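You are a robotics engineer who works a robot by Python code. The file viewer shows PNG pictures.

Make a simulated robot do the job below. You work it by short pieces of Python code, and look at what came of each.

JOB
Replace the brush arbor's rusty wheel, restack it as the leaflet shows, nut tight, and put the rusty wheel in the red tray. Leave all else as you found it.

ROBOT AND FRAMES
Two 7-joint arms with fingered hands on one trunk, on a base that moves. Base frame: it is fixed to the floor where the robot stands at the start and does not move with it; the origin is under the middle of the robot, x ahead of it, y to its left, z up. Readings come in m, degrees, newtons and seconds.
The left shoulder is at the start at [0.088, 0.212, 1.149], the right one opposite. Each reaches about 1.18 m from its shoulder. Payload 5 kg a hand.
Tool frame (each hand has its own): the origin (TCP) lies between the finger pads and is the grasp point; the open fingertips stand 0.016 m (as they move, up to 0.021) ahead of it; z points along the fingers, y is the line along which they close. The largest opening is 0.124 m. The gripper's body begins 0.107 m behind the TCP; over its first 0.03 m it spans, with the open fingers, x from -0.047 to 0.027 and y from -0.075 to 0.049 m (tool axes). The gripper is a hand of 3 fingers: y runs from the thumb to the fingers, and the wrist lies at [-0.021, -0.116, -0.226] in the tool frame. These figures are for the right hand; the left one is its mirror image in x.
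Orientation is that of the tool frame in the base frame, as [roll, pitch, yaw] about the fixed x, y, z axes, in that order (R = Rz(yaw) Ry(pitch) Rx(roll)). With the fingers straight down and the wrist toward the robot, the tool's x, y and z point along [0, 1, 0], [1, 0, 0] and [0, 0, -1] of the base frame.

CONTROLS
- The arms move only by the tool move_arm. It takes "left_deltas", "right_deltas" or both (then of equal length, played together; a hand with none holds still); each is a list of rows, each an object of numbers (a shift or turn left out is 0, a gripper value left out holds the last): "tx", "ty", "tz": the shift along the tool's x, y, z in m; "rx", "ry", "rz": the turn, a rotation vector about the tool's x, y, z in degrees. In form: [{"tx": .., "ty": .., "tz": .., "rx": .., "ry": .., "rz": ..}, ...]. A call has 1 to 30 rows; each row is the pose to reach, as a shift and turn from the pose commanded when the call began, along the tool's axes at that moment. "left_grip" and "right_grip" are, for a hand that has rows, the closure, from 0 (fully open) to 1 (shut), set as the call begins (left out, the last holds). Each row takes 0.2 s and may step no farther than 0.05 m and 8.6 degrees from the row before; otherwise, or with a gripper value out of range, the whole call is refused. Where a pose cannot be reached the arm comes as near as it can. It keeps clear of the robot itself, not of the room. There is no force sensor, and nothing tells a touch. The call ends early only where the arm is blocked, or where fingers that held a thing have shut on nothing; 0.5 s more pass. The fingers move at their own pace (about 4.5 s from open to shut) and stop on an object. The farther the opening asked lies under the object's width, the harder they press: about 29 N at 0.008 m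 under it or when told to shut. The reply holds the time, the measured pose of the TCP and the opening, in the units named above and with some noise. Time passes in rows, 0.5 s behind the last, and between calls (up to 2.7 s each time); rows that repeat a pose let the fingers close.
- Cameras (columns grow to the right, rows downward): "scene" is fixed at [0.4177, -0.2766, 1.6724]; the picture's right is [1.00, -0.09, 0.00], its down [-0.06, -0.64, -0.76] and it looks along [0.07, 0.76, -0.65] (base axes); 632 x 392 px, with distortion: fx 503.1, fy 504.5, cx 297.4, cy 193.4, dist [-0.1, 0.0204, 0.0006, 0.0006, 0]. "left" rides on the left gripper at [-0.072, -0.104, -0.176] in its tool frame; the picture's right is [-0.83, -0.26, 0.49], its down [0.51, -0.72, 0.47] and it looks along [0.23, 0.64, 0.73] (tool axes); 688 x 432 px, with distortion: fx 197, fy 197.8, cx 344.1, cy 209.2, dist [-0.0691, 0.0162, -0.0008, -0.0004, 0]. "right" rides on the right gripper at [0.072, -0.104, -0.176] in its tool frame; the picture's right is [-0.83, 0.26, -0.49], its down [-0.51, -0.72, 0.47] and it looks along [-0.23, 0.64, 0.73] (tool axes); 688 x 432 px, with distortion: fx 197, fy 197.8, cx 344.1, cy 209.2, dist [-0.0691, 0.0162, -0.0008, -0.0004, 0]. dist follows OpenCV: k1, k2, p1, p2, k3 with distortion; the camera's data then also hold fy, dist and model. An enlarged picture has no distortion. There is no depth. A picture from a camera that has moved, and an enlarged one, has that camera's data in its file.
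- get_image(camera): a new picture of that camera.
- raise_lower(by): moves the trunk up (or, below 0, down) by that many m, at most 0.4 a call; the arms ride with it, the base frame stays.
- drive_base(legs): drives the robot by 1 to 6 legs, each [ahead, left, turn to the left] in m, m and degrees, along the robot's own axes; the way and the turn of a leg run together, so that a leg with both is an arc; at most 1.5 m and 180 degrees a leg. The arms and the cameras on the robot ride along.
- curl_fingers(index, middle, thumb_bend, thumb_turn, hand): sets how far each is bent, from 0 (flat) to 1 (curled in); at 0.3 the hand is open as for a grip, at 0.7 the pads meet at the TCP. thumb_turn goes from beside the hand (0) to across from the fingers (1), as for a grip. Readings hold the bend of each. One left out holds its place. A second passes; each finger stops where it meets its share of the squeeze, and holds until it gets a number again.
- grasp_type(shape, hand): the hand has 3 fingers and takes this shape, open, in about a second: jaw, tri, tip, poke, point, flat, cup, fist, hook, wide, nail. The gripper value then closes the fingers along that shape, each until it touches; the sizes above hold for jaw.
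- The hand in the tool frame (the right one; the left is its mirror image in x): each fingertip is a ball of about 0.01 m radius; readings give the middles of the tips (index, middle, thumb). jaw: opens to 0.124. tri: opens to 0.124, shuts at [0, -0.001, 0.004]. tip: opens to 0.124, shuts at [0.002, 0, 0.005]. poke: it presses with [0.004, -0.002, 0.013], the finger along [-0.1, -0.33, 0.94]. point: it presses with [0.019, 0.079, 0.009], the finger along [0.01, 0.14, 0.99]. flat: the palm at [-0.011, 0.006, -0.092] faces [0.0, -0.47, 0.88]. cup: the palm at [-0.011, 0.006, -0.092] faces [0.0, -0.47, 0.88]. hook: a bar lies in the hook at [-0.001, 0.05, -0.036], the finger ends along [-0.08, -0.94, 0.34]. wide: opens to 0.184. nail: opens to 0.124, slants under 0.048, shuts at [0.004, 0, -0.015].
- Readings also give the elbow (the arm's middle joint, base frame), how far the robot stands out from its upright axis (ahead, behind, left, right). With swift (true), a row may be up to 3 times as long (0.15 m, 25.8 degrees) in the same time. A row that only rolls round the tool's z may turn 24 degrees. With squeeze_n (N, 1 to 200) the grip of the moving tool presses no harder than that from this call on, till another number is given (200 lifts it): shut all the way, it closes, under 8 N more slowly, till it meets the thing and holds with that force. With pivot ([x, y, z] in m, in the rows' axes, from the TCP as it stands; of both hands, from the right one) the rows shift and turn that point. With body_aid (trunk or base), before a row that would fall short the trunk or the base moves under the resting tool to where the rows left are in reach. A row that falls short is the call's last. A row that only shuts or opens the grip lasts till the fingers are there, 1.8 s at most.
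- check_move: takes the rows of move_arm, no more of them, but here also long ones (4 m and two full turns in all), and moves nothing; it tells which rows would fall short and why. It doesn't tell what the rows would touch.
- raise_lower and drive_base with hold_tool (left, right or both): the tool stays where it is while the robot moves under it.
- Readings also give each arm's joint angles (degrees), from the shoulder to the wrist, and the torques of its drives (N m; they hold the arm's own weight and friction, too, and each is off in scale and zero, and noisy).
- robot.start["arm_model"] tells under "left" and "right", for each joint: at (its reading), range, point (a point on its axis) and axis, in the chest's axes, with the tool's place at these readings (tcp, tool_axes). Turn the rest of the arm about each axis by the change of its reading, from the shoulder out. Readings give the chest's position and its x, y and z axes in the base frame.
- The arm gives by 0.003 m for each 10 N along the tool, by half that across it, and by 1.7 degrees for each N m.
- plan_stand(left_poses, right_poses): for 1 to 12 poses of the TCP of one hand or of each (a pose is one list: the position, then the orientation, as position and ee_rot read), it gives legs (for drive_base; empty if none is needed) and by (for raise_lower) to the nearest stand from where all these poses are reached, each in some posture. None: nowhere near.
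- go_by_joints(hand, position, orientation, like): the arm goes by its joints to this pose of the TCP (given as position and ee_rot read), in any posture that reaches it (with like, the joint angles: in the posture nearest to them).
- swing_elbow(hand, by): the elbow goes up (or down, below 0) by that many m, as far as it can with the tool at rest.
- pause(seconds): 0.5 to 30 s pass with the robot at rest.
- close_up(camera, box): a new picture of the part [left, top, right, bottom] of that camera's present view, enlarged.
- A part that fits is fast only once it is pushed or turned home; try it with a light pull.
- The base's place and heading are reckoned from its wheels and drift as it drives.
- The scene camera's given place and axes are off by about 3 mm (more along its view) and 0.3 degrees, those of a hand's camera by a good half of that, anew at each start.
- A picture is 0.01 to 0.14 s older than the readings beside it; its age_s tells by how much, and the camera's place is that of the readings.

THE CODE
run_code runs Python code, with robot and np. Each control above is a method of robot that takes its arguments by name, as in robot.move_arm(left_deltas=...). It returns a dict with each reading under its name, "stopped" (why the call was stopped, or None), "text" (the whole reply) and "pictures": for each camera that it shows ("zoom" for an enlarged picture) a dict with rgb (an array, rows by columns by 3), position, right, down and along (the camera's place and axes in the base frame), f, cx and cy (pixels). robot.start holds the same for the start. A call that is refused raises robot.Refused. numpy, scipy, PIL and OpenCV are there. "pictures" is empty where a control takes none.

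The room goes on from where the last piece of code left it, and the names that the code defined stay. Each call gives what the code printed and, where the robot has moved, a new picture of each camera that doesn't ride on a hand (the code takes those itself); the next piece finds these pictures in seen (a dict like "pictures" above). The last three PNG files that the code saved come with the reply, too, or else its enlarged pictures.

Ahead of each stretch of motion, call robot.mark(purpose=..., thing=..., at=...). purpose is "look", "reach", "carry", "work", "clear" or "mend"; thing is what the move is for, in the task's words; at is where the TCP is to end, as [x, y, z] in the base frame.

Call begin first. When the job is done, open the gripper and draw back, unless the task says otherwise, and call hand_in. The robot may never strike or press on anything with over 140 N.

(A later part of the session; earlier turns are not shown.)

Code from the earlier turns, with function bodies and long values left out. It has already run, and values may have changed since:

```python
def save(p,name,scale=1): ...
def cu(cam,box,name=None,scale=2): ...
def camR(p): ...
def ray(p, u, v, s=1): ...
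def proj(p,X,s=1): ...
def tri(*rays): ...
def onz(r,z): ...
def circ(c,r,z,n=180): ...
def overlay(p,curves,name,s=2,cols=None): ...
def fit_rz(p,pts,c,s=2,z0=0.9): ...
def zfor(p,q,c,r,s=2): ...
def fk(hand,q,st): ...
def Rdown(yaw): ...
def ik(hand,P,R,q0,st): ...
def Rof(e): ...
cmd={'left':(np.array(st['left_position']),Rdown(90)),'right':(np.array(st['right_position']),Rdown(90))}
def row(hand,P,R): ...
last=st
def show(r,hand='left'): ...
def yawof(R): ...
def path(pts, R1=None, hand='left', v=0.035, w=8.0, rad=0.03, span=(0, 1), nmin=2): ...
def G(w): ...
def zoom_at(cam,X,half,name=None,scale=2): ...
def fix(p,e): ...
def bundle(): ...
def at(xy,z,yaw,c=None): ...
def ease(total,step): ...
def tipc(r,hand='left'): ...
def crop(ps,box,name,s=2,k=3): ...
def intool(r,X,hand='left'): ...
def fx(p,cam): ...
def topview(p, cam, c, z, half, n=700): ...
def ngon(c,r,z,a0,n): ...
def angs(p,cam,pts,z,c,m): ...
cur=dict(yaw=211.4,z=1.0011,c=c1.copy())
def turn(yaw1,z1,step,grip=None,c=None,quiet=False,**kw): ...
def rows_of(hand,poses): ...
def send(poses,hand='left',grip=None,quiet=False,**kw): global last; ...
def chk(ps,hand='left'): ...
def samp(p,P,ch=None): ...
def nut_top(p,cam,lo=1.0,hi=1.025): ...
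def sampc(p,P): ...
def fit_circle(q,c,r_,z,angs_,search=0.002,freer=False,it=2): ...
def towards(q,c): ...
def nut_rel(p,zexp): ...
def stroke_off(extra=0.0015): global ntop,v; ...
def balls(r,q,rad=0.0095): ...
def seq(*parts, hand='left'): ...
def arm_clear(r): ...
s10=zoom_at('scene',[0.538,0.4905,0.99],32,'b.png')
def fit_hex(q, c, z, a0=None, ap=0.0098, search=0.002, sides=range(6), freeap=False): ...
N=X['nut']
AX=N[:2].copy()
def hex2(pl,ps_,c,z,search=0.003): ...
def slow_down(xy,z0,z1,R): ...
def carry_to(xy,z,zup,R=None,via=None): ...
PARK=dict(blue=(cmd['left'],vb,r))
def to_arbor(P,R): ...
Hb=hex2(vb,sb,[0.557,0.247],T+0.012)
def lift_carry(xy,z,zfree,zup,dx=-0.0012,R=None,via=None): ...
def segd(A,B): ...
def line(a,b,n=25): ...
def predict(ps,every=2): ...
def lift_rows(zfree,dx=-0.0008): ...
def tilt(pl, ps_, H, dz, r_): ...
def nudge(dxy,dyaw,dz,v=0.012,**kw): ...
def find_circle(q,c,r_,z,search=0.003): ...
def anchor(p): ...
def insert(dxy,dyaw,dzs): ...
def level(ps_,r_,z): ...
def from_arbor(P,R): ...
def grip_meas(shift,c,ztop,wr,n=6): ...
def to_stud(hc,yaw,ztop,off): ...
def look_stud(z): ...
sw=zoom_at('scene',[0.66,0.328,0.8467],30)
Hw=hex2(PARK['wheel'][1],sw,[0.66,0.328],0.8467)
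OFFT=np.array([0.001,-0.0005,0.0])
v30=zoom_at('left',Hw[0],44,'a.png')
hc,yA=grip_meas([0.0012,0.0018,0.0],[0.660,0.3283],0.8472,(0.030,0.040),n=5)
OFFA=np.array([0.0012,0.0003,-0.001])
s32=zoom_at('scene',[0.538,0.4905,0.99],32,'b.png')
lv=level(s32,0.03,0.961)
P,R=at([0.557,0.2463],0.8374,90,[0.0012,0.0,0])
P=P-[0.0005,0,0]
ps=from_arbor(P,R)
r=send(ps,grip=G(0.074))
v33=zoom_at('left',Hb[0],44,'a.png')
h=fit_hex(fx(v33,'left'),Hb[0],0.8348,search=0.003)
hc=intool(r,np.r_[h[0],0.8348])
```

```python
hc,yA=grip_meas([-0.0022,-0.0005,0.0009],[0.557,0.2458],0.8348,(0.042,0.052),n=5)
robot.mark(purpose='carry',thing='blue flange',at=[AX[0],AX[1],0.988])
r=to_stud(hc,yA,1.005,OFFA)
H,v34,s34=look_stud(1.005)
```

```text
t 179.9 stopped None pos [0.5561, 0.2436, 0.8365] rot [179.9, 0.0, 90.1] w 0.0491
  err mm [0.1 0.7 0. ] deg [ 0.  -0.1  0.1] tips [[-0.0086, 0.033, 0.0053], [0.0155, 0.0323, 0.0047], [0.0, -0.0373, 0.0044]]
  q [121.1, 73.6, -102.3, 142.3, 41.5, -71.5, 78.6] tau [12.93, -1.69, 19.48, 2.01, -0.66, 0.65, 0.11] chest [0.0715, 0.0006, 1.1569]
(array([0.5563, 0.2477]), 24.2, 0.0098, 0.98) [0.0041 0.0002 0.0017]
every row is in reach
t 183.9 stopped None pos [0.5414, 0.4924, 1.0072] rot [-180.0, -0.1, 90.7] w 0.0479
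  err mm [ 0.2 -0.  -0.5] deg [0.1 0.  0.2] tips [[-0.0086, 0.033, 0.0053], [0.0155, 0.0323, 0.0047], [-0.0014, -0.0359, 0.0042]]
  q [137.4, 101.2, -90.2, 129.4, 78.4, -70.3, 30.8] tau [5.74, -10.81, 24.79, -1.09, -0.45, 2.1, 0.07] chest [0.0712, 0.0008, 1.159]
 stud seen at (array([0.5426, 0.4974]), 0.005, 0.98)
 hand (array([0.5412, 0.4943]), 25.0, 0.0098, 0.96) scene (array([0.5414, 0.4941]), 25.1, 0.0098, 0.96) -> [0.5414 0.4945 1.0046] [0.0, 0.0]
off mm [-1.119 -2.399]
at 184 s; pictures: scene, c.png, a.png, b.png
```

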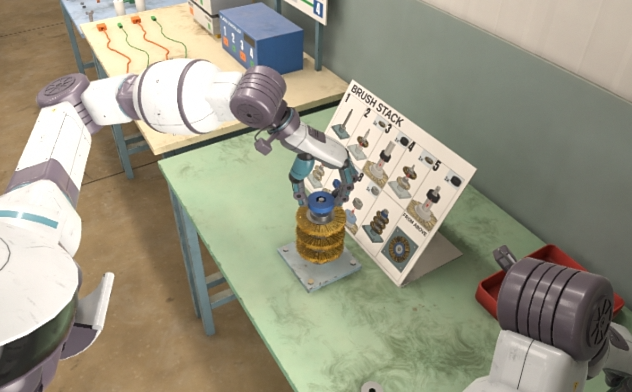

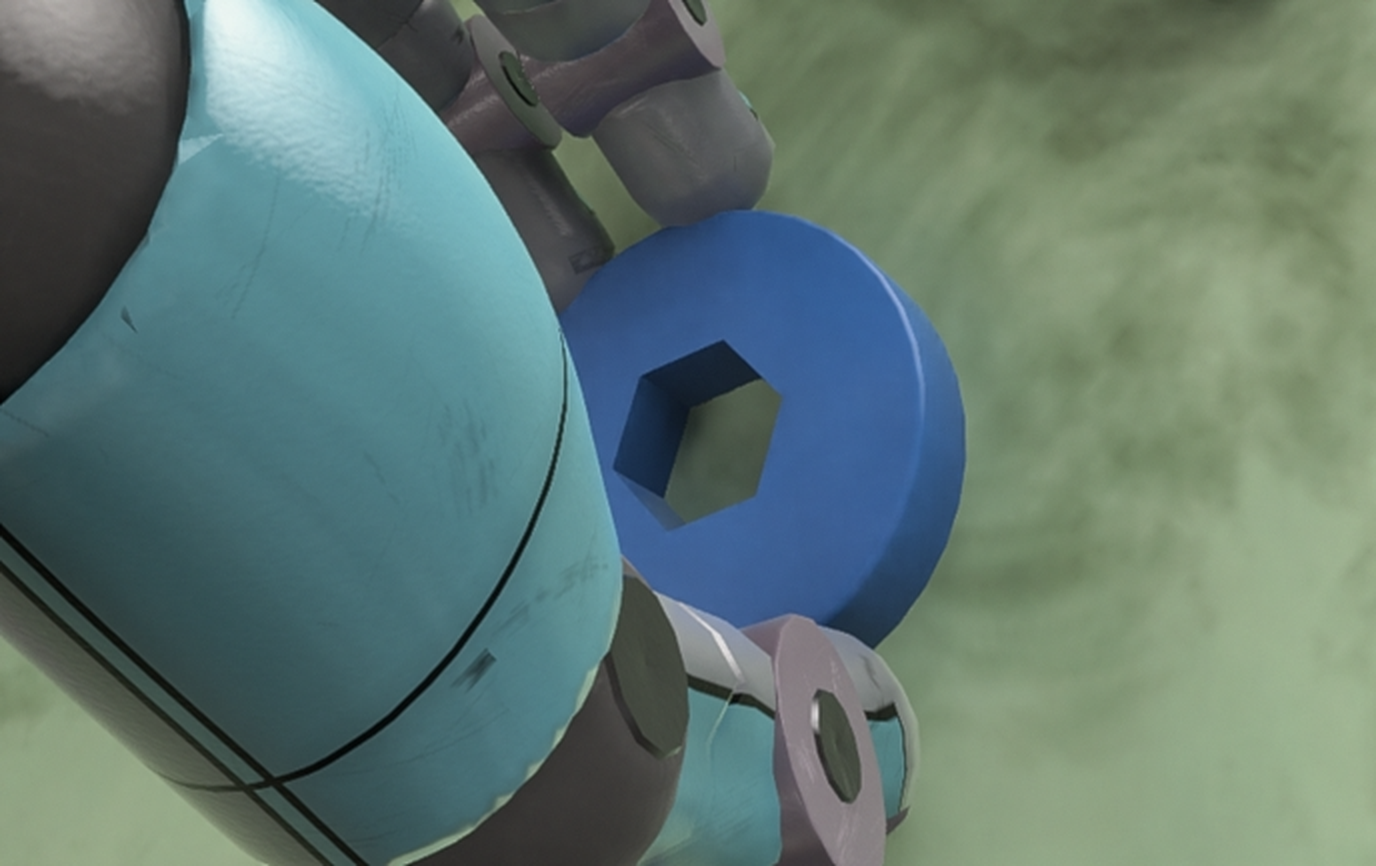

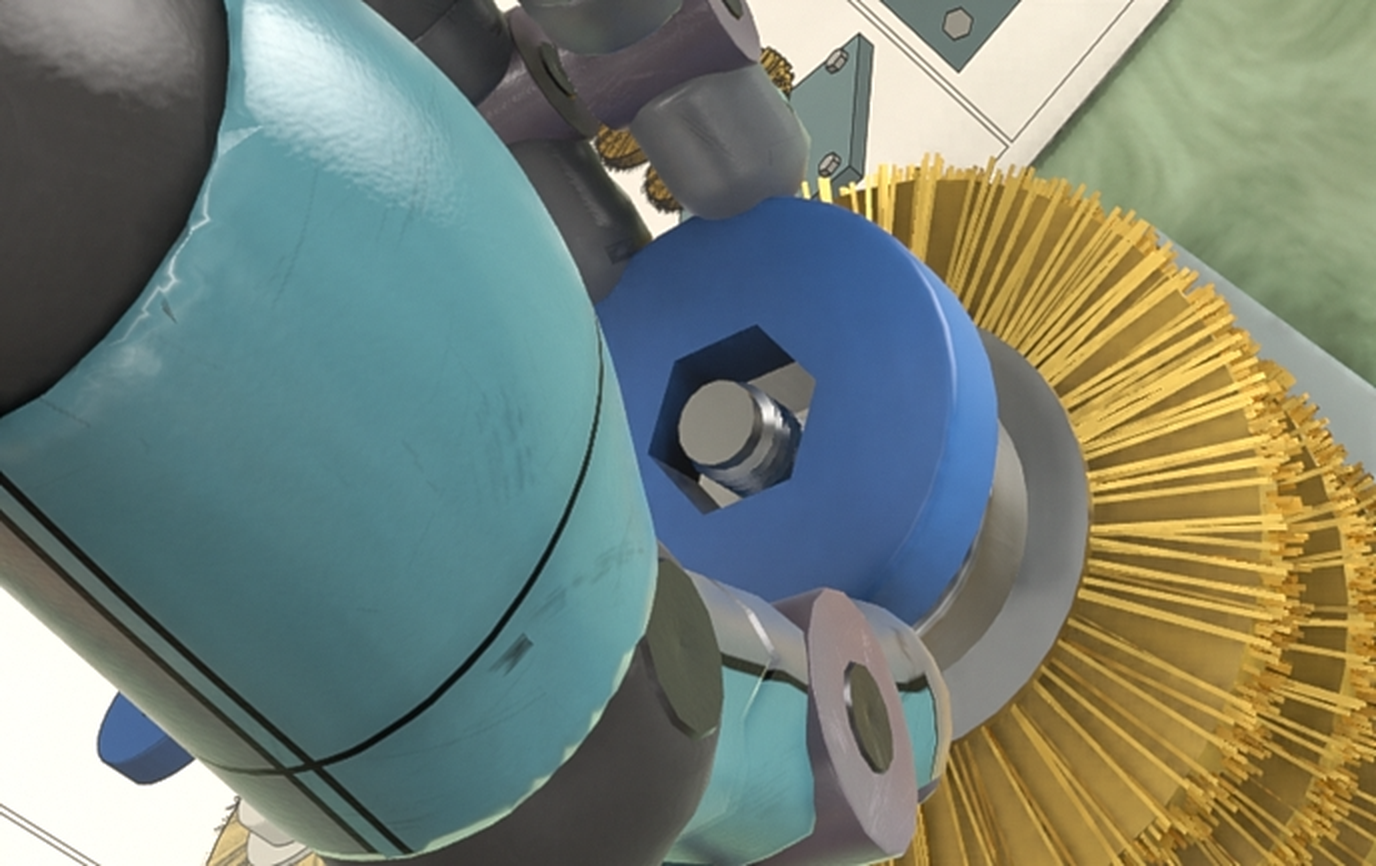

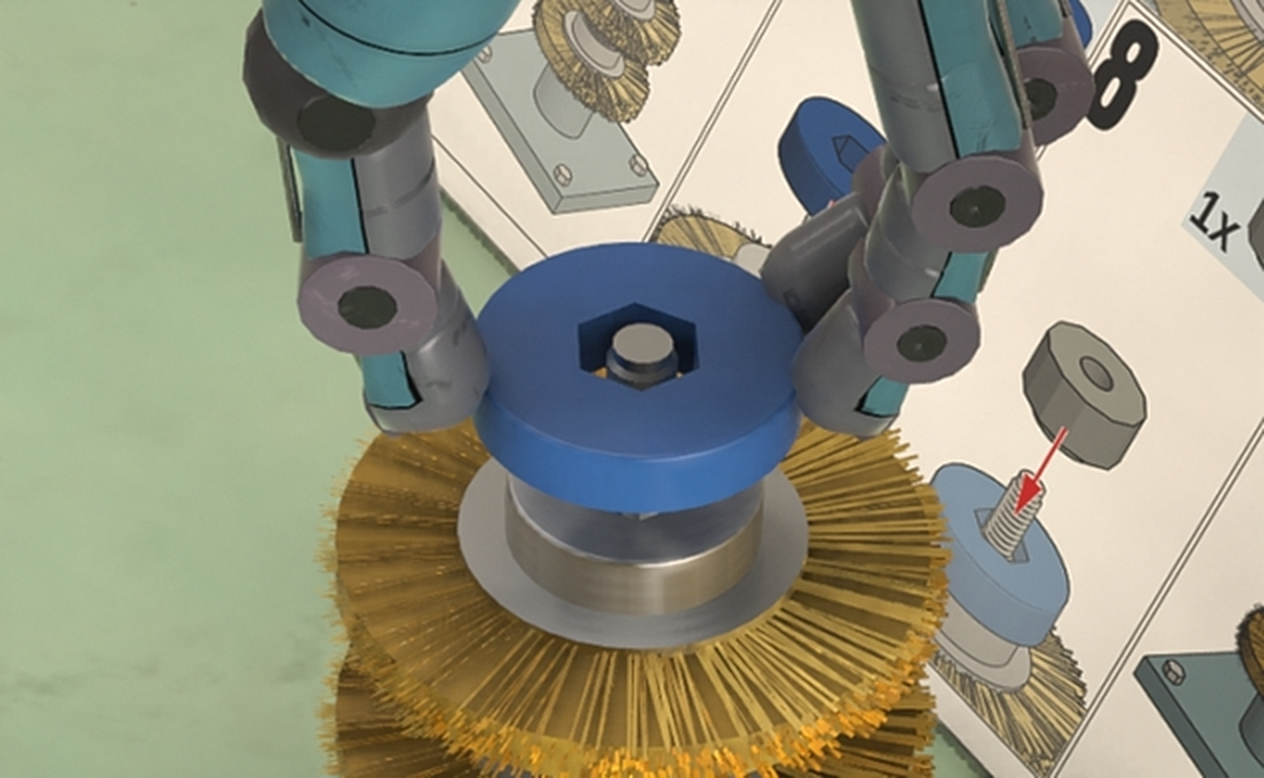

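```python
r=insert([0.001,0.0021],-0.4,[0.002,0.005,0.008,0.011,0.015,0.018,0.0197])
H,v35,s35=look_stud(0.985)
print(level(s35,0.0277,0.973),level(s10,0.0277,0.973))
```

```text
t 185.6 stopped None pos [0.543, 0.4935, 0.9883] rot [-179.8, -0.1, 90.2] w 0.0479
  err mm [ 0.8 -1.   0.3] deg [0.1 0.2 0.1] tips [[-0.0086, 0.033, 0.0053], [0.0155, 0.0323, 0.0047], [-0.0014, -0.0359, 0.0042]]
  q [138.5, 101.7, -94.0, 129.3, 76.8, -68.1, 30.1] tau [7.35, -12.99, 24.23, -1.23, -0.32, 2.05, 0.13] chest [0.0706, -0.0004, 1.16]
 stud seen at (array([0.542 , 0.4957]), 0.005, 0.53)
 hand (array([0.5442, 0.4978]), 24.4, 0.0098, 0.83) scene (array([0.5427, 0.4968]), 24.2, 0.0098, 0.74) -> [0.5432 0.4972 0.9854] [0.0008, 0.0008]
off mm [0.6654 0.2753]
(np.float64(0.9727), 0.97) (np.float64(0.9729), 1.0)
at 186 s; pictures: scene, a.png, b.png
```

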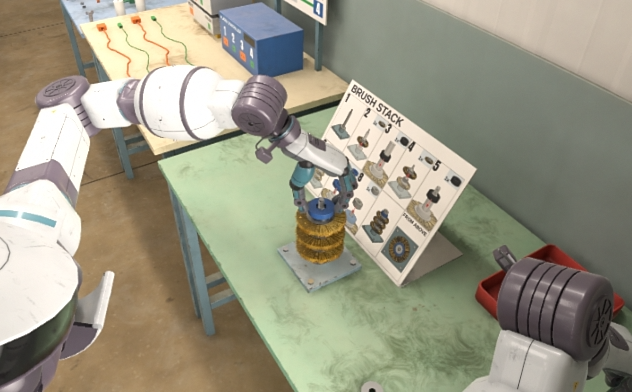

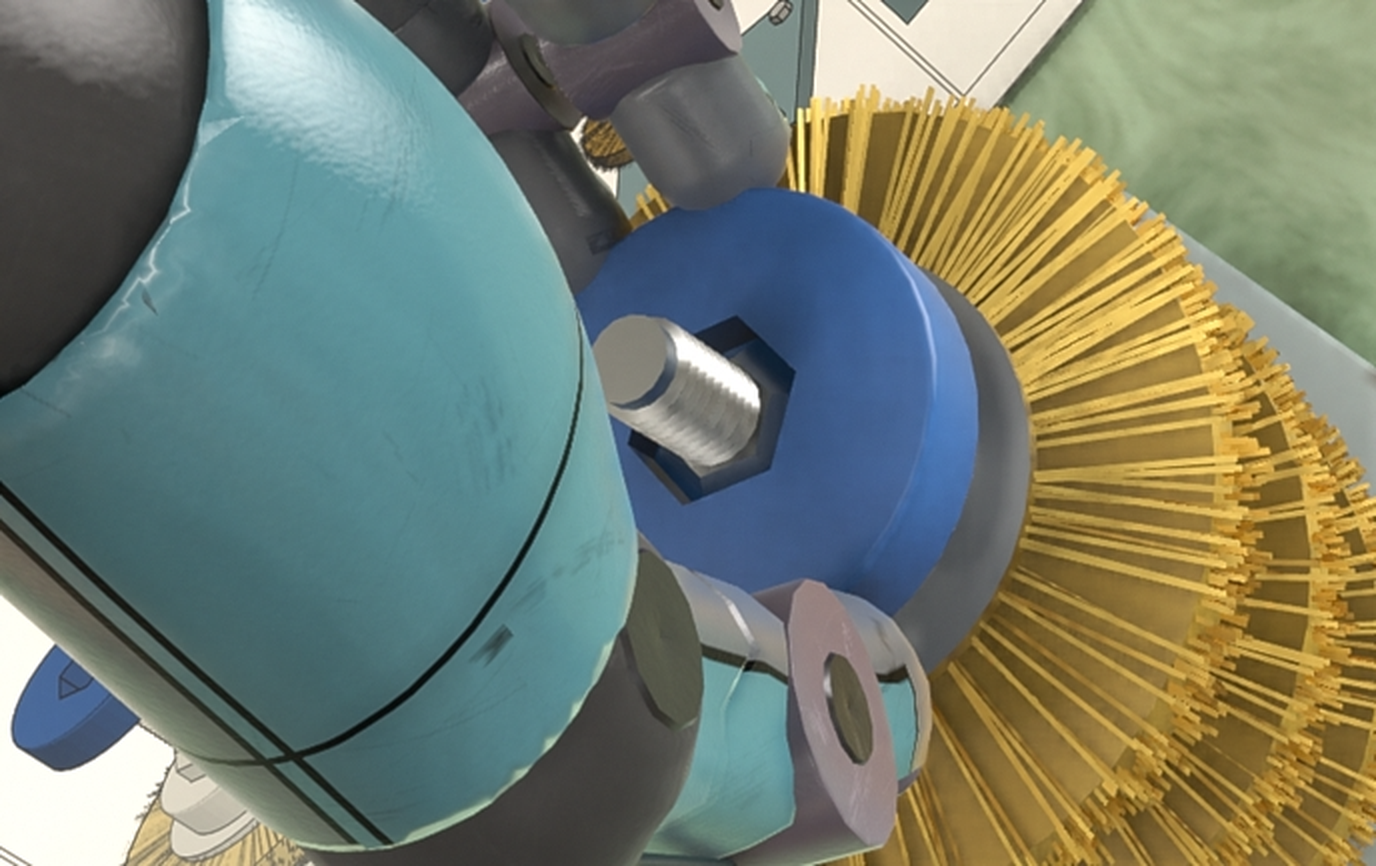

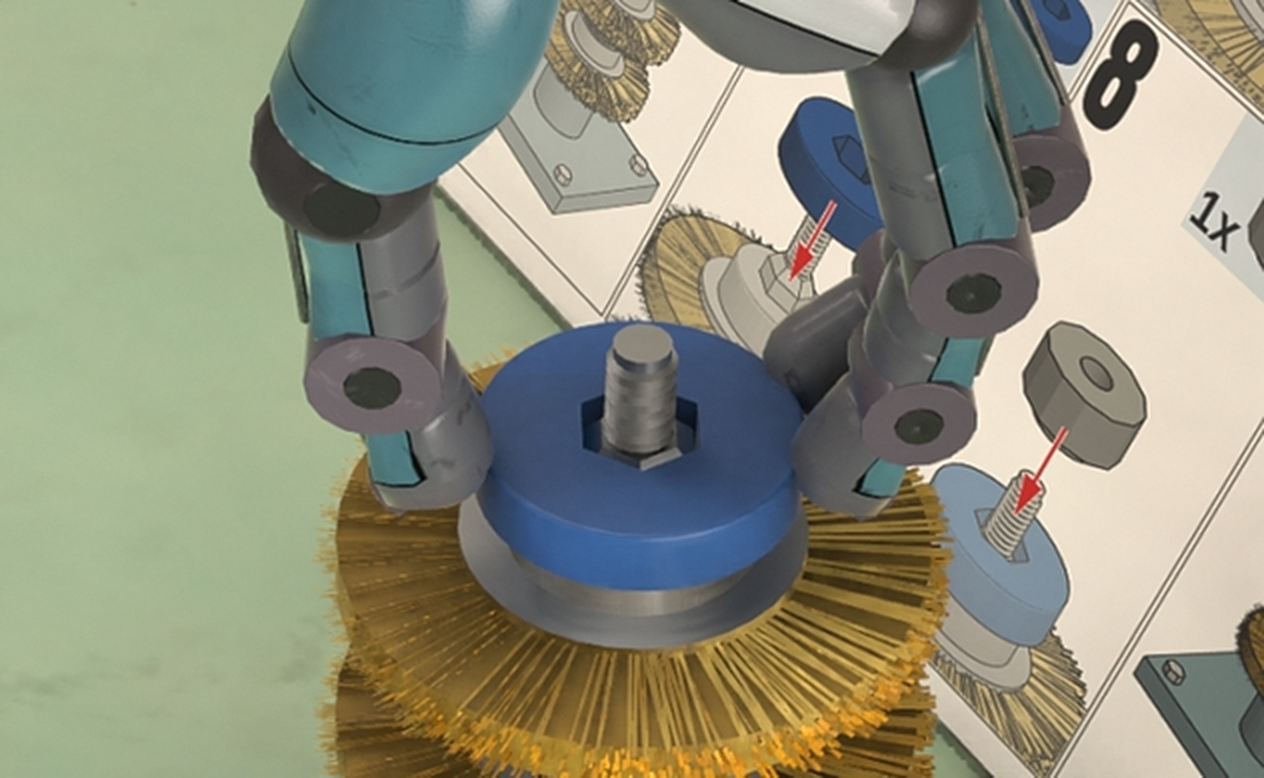

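```python
PN=np.array([0.5952,0.1632,0.837])
P,R=at(PN,0.8375,102.5,[0.0018,0.0,0]); P=P-[0.0008,0.0005,0]
robot.mark(purpose='reach',thing='nut',at=P.tolist())
P0=cmd['left'][0]
ps=[cmd['left']]+path([np.r_[P0[:2],1.045],[0.558,0.39,1.04],np.r_[P[:2],0.895],P+[0,0,0.004]],R,rad=0.025,v=0.04,span=(0.25,0.8))+[(P,R)]; chk(ps)
r=send(ps,grip=G(0.068))
v36=zoom_at('left',PN,40,'a.png'); h=find_circle(fx(v36,'left'),PN,0.00625,0.837); hc=intool(r,np.r_[h[0],0.837]); print(h,hc)
```

```text
every row is in reach
t 190.2 stopped None pos [0.5959, 0.1605, 0.8365] rot [-179.8, -0.2, 102.6] w 0.0678
  err mm [ 1.1 -0.4 -1. ] deg [0.15 0.24 0.1 ] tips [[-0.0083, 0.0444, 0.0048], [0.0158, 0.0434, 0.0057], [-0.0002, -0.045, 0.0043]]
  q [122.3, 55.1, -102.7, 137.3, 43.2, -86.5, 99.6] tau [19.63, -4.07, 21.93, 2.11, -1.36, 0.05, 0.08] chest [0.071, -0.0001, 1.1579]
(array([0.5964, 0.1639]), 0.00625, 1.0) [ 0.0032  0.0012 -0.0005]
at 190 s; pictures: scene, a.png
```

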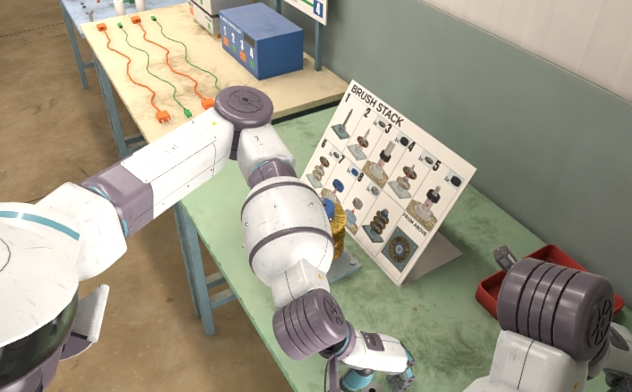

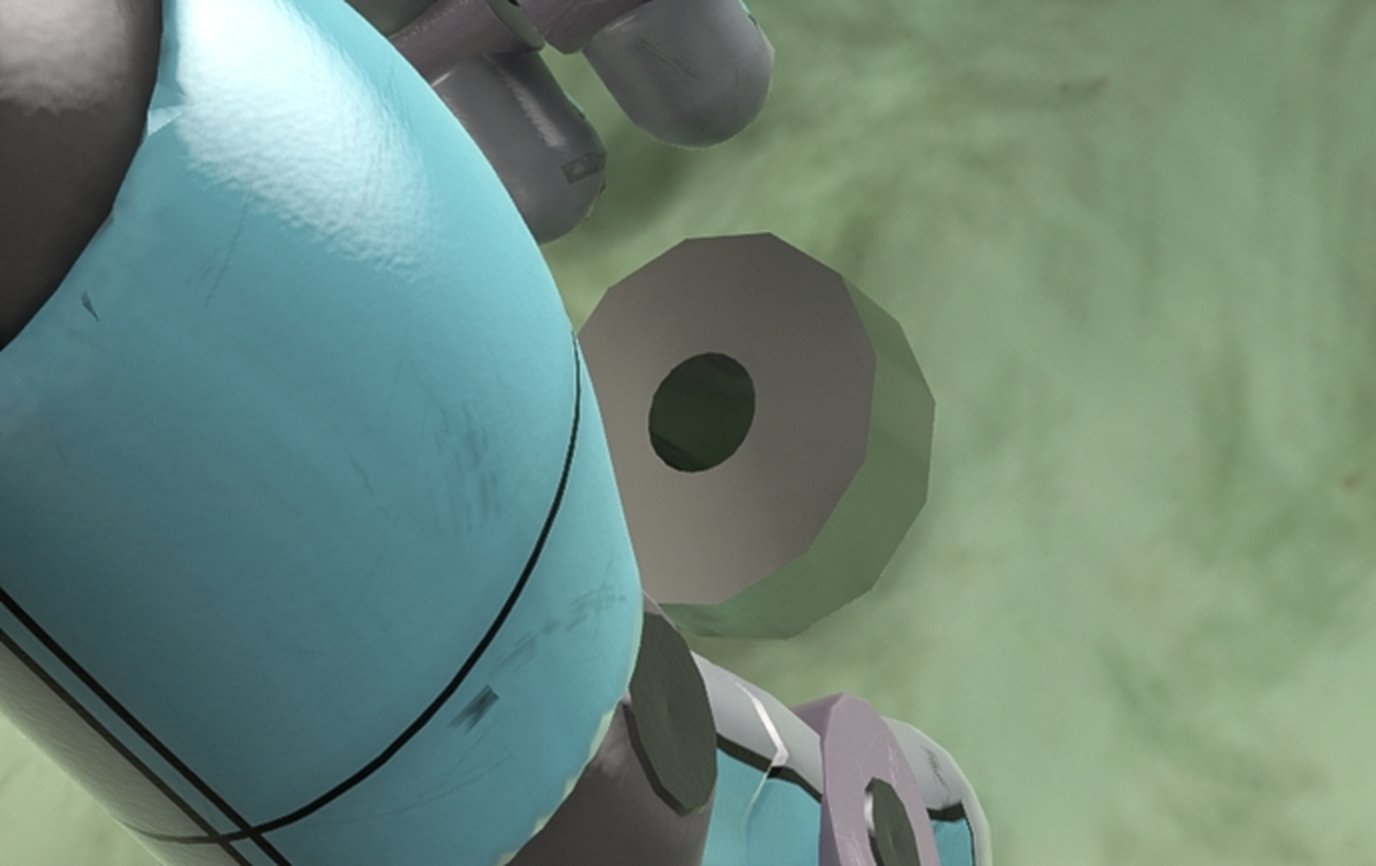

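```python
r=send([cmd['left']],grip=1,squeeze_n=14)
p=zoom_at('left',PN,40,'c.png'); h=find_circle(fx(p,'left'),h[0],0.00625,0.8365); hc=intool(r,np.r_[h[0],0.8365]); print(h,hc)
assert 0.026<r['left_width']<0.036
P,R=at(AX,1.0225+hc[2],120,hc); P=P-[0.0005,-0.0008,-0.0005]; P0=cmd['left'][0]
robot.mark(purpose='carry',thing='nut',at=[P[0],P[1],1.011])
ps=path([np.r_[P0[:2],0.895],[0.558,0.39,1.045],np.r_[P[:2],1.048],P+[0,0,0.004]],R,rad=0.02,v=0.035,span=(0.1,0.7))+[(P,R)]
t=robot.check_move(left_deltas=rows_of('left',ps))['text']; print(t); assert t.startswith('every')
r=send(ps)
v37=zoom_at('left',np.r_[AX,1.01],40,'a.png'); s37=zoom_at('scene',[0.538,0.4905,0.99],32,'b.png')
```

```text
t 192.4 stopped None pos [0.5958, 0.1608, 0.8365] rot [-179.8, -0.2, 102.6] w 0.0307
  err mm [ 1.  -0.1 -1. ] deg [0.15 0.24 0.1 ] tips [[-0.0082, 0.0237, 0.0045], [0.0158, 0.0222, 0.0053], [0.0002, -0.0278, 0.0025]]
  q [122.3, 55.1, -102.7, 137.3, 43.1, -86.5, 99.6] tau [18.67, -3.31, 22.39, 2.05, -1.12, -0.06, 0.0] chest [0.0711, 0.0001, 1.1579]
(array([0.5972, 0.1642]), 0.00625, 1.0) [0.0031 0.0021 0.    ]
every row is in reach
left fingertips at the last pose, as now bent (base frame): [[0.567, 0.499, 1.018], [0.554, 0.519, 1.018], [0.518, 0.48, 1.02]]
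t 195.9 stopped None pos [0.5428, 0.4932, 1.0234] rot [-179.9, -0.1, 120.0] w 0.0282
  err mm [ 1.  -0.8  0.4] deg [0.04 0.14 0.  ] tips [[-0.0082, 0.0237, 0.0045], [0.0151, 0.0218, 0.0049], [0.0001, -0.0277, 0.0037]]
  q [140.5, 96.1, -91.0, 133.2, 65.9, -88.0, 64.7] tau [9.37, -12.52, 23.57, -1.16, -1.19, 1.33, 0.17] chest [0.071, -0.0001, 1.1582]
at 196 s; pictures: scene, c.png, a.png, b.png
```

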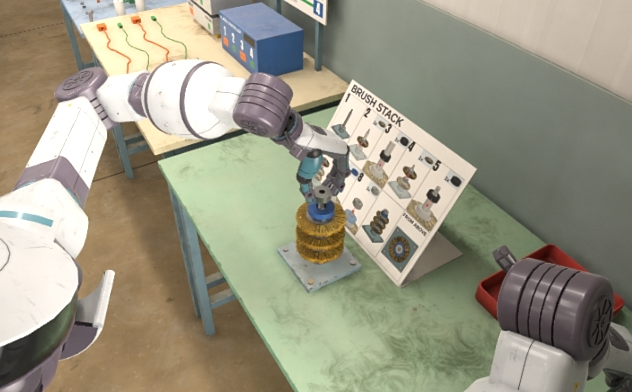

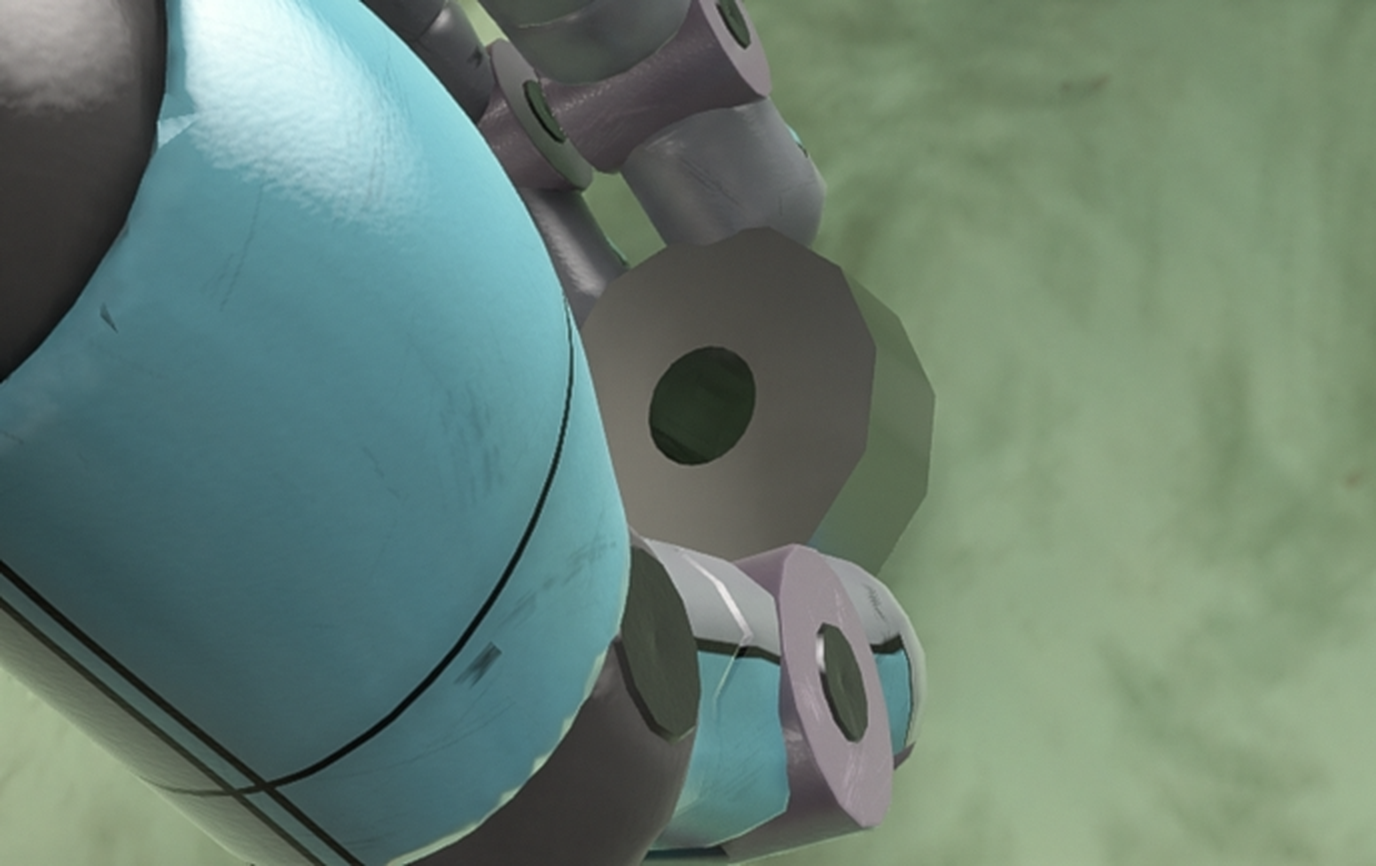

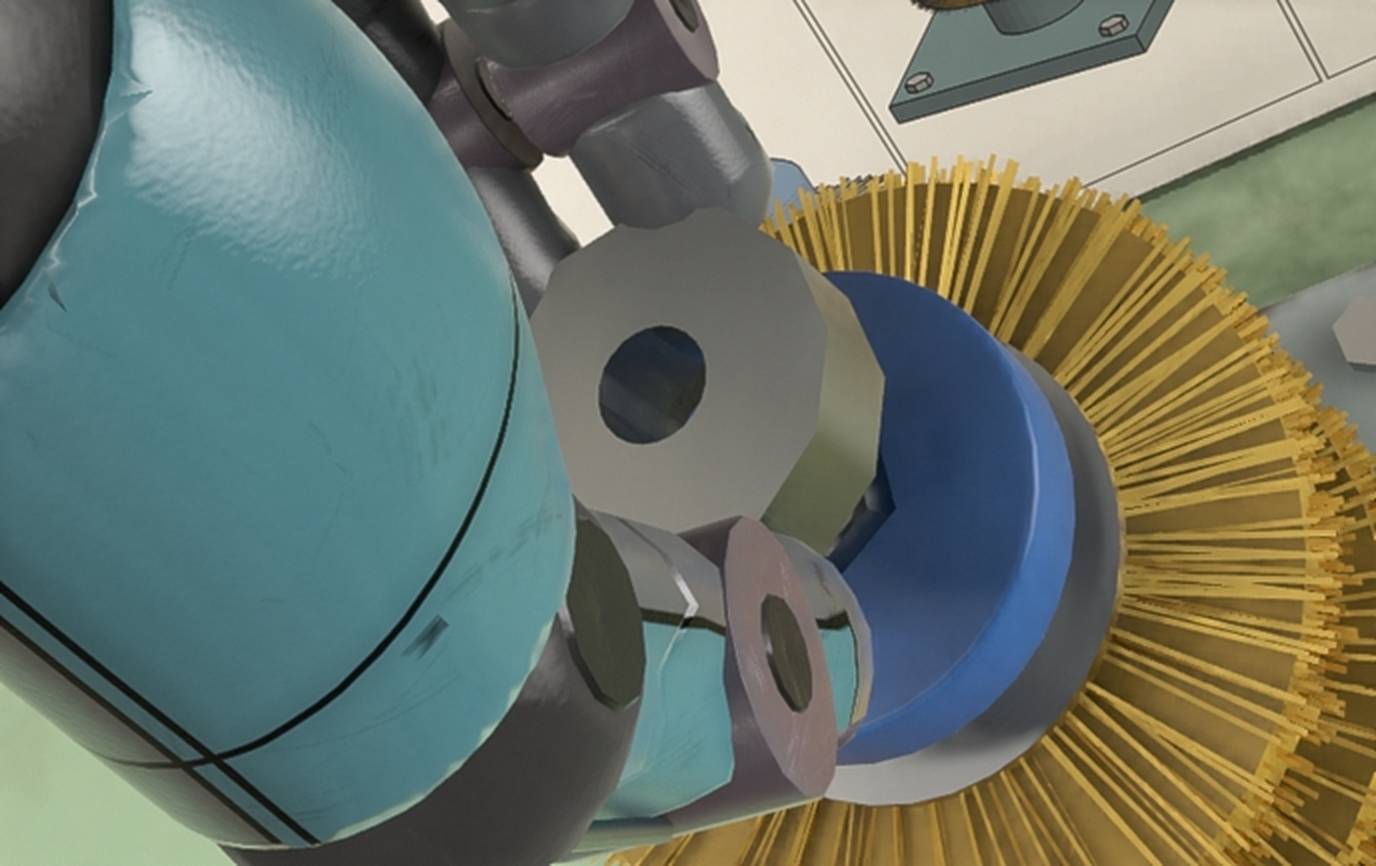

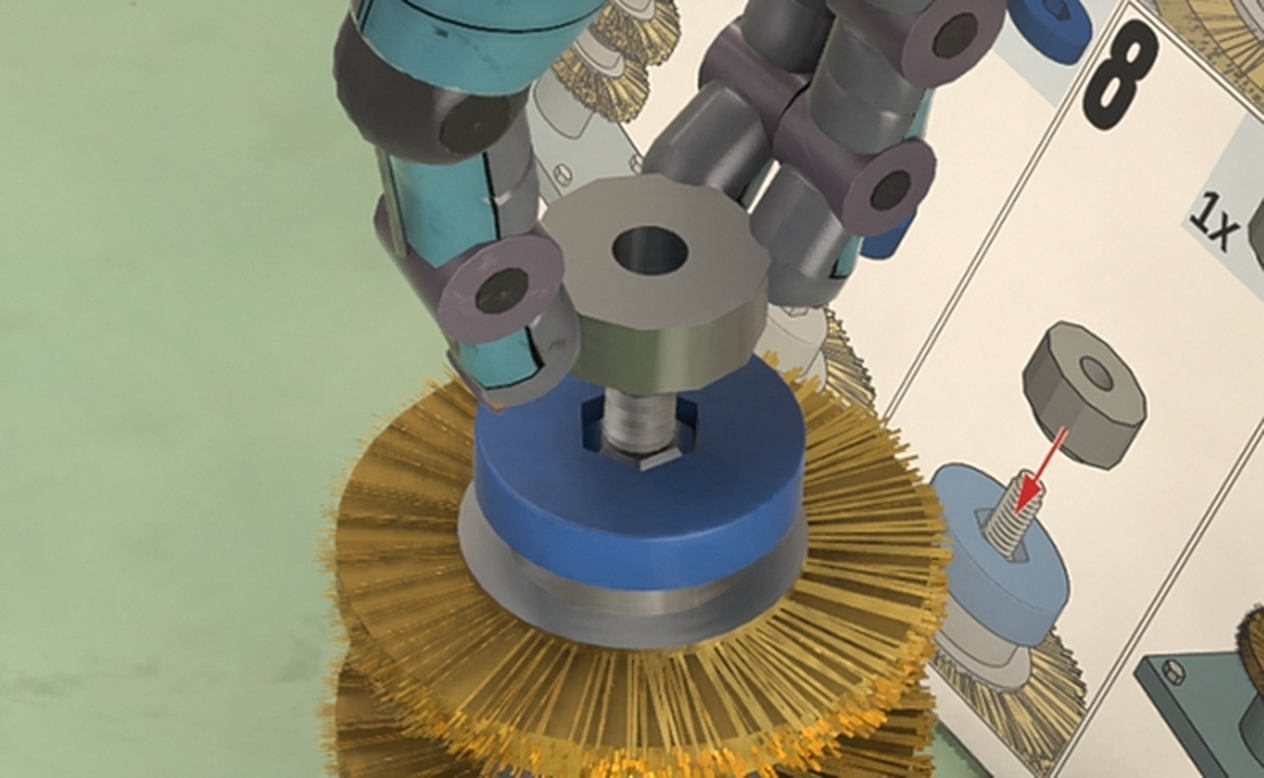

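```python
def nut2(pl,ps_,z):
    qs=fx(ps_,'scene'); ql=fx(pl,'left'); ds=[]
    for r_,zz in ((0.0279,0.9735),(0.03,0.9615)):
        a=fit_circle(qs,N,r_,zz,towards(qs,N)+np.arange(-65,66,3)); b=fit_circle(ql,N,r_,zz,towards(ql,N)+np.arange(-55,56,3)); ds.append(a[0]-b[0]); print(' ref',a,b)
    pl=dict(pl); pl['position']=pl['position']+np.r_[np.mean(ds,0),0]; ql=fx(pl,'left')
    a=find_circle(ql,N,0.00625,z); b=find_circle(qs,N,0.00625,z)
    u=lambda q,h:(q['position'],(np.r_[h[0],z]-q['position'])/np.linalg.norm(np.r_[h[0],z]-q['position']))
    Xh,e=tri(u(ql,a),u(qs,b)); print(' hand',a,'scene',b,'->',Xh,e,'off mm',(Xh[:2]-[0.5425,0.4968])*1000,'in tool',(intool(last,Xh-np.r_[np.mean(ds,0),0])*1000)); return Xh
Xn=nut2(v37,s37,1.0235)
```

```text
ref (array([0.5427, 0.4962]), 0.0279, 1.0) (array([0.5421, 0.4964]), 0.0279, 1.0)
 ref (array([0.5423, 0.4971]), 0.03, 0.91) (array([0.5418, 0.4973]), 0.03, 0.84)
 hand (array([0.5431, 0.4957]), 0.00625, 1.0) scene (array([0.5431, 0.4965]), 0.00625, 0.98) -> [0.5427 0.4949 1.0248] [0.0001, 0.0001] off mm [ 0.2494 -1.9129] in tool [ 1.8712  0.4492 -1.427 ]
at 196 s; pictures: none, as the robot has not moved
```

```python
r=insert([-0.0003,0.0013],0,[0.002,0.0045,0.0065,0.0085,0.010])
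v38=zoom_at('left',np.r_[AX,1.01],40,'a.png'); s38=zoom_at('scene',[0.538,0.4905,0.99],32,'b.png')
Xn=nut2(v38,s38,1.0145)
```

```text
t 197.4 stopped None pos [0.5411, 0.4939, 1.0131] rot [180.0, -0.1, 120.0] w 0.0282
  err mm [-0.4 -1.4  0.1] deg [0.09 0.05 0.  ] tips [[-0.0082, 0.0237, 0.0045], [0.0151, 0.0218, 0.0049], [0.0001, -0.0277, 0.0037]]
  q [139.4, 96.7, -91.5, 133.5, 64.8, -86.8, 65.1] tau [7.69, -12.4, 23.35, -1.83, -0.98, 1.34, 0.02] chest [0.0711, 0.0002, 1.1582]
 ref (array([0.5427, 0.4962]), 0.0279, 1.0) (array([0.5425, 0.4974]), 0.0279, 0.92)
 ref (array([0.5423, 0.4971]), 0.03, 0.93) (array([0.5422, 0.4983]), 0.03, 0.92)
 hand (array([0.5421, 0.496 ]), 0.00625, 1.0) scene (array([0.5421, 0.4956]), 0.00625, 1.0) -> [0.5423 0.4965 1.0137] [0.0001, 0.0001] off mm [-0.2086 -0.2862] in tool [ 2.7655  2.8118 -0.6196]
at 197 s; pictures: scene, a.png, b.png
```

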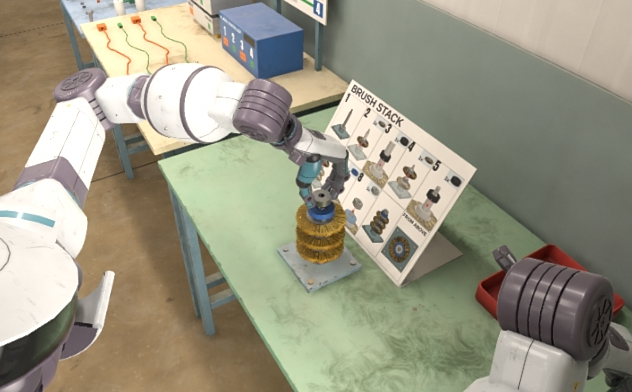

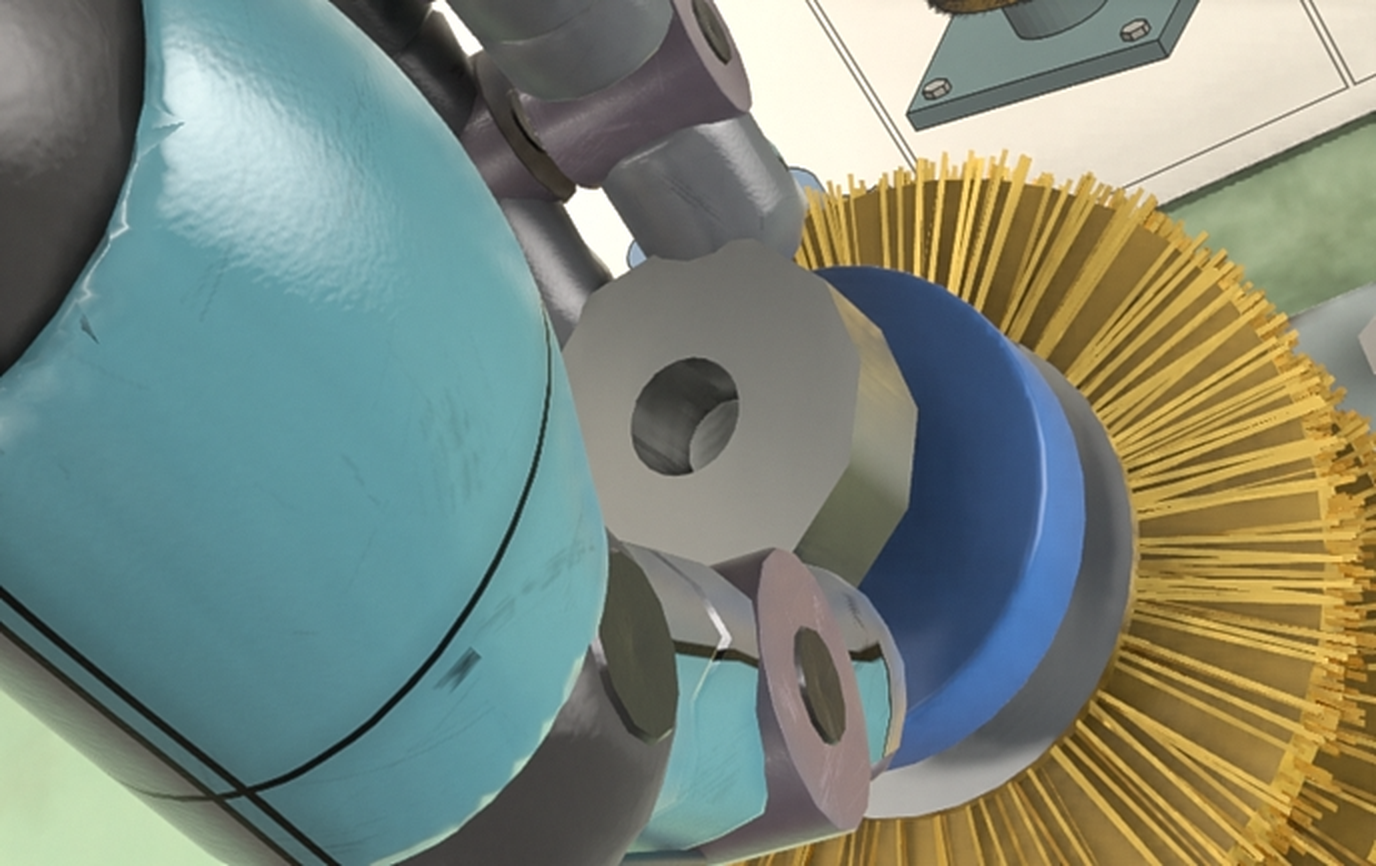

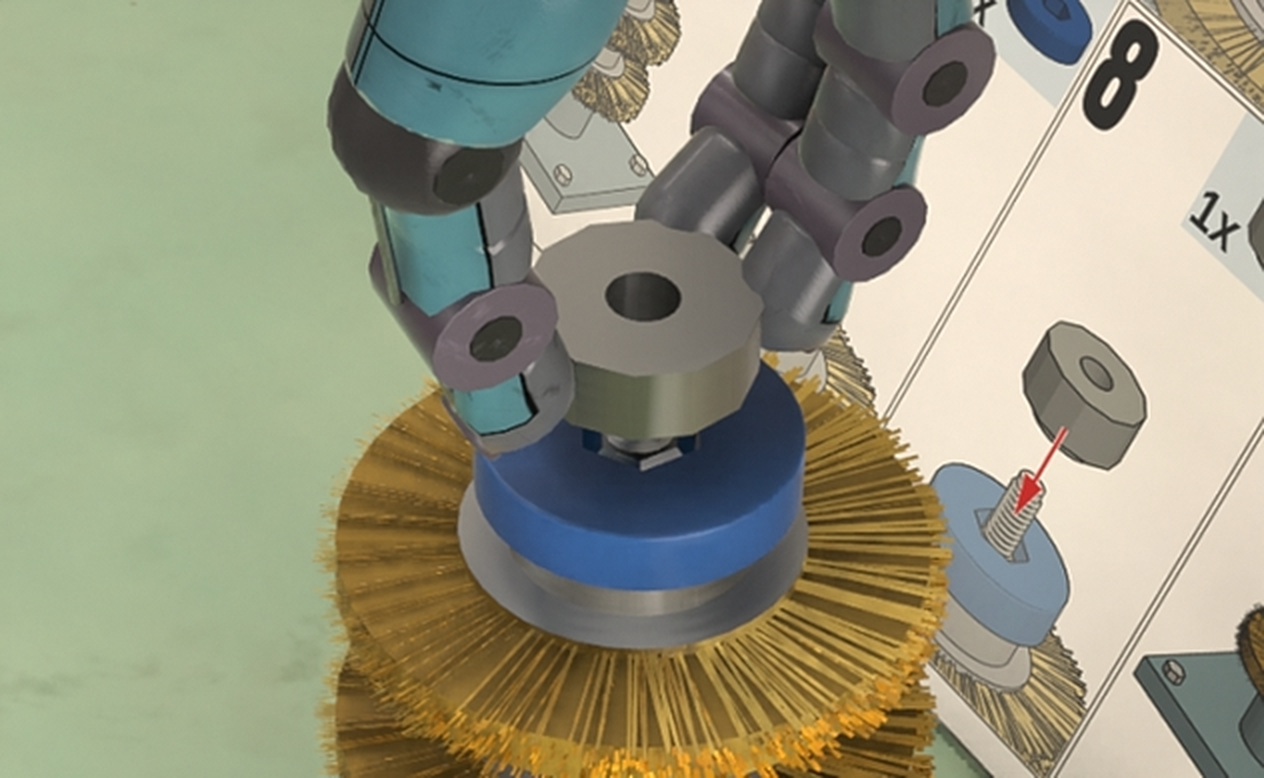

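```python
AXc=AX+np.array([-0.0009,0.0005])
def turn(yaw1,z1,step,grip=None,c=None,quiet=False,pre=(),**kw):
    y0,ca=cur['yaw'],cur['c']; cb=ca if c is None else np.array(c)
    P0=(pre[-1] if len(pre) else cmd['left'])[0]; z0=P0[2]; d=(P0-at(AXc,z0,y0,ca)[0])[:2]
    ps=[at(AXc+d*(1-min(1,2*f)),z0+(z1-z0)*f,y0+(yaw1-y0)*f,ca+(cb-ca)*min(1,3*f)) for f in ease(yaw1-y0,step)]
    ps=list(pre)+ps
    if grip is not None: ps=[cmd['left']]+ps
    t=robot.check_move(left_deltas=rows_of('left',ps))['text']
    if not t.startswith('every'): print(t); raise RuntimeError('reach')
    t0=last['t']; cur.update(yaw=yaw1,c=cb)
    r=send(ps,grip=grip,quiet=quiet,**kw)
    print('  rows',len(ps),'dt',round(r['t']-t0,1),'axis in tool',(intool(r,N)*1000).round(1),'w',r['left_width'],'rot',r['left_ee_rot'])
    return r
cur=dict(yaw=120,c=np.array([0.0025,0.0016,0]))
P,R=cmd['left']; pre=[(P-[0,0,d],R) for d in (0.0025,0.0045)]
robot.mark(purpose='work',thing='nut',at=at(AX,P[2]-0.0065,-78,cur['c'])[0].tolist())
r=turn(-78,P[2]-0.0065,8,pre=pre)
v39=zoom_at('left',np.r_[AX,1.005],40,'a.png'); s39=zoom_at('scene',[0.538,0.4905,0.99],32,'b.png')
print(nut_top(s39,'scene')); Xn=nut2(v39,s39,1.0095)
```

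```text
t 203.6 stopped None pos [0.5424, 0.4971, 1.0076] rot [179.7, -0.3, -77.9] w 0.0297
  err mm [-0.3 -3.1  1.1] deg [-0.36  0.23  0.1 ] tips [[-0.0091, 0.024, 0.0049], [0.0151, 0.0218, 0.0049], [0.0004, -0.0268, 0.0034]]
  q [164.0, 70.1, -131.0, 99.6, 126.2, -115.5, -139.0] tau [17.96, -23.12, 23.16, -4.47, -1.42, -1.44, 0.22] chest [0.0702, -0.0006, 1.1583]
  rows 28 dt 6.2 axis in tool [ 0.2 -0.1  4.2] w 0.0297 rot [179.7, -0.3, -77.9]
(np.float64(1.0099), np.float64(0.35))
 ref (array([0.5426, 0.4962]), 0.0279, 0.98) (array([0.5425, 0.496 ]), 0.0279, 0.92)
 ref (array([0.5422, 0.4971]), 0.03, 0.95) (array([0.5421, 0.4966]), 0.03, 0.84)
 hand (array([0.542 , 0.4964]), 0.00625, 1.0) scene (array([0.5426, 0.4974]), 0.00625, 0.93) -> [0.5424 0.4967 1.0101] [0.0001, 0.0001] off mm [-0.0504 -0.0571] in tool [ 0.7138  0.2881 -2.4952]
at 204 s; pictures: scene, a.png, b.png
```

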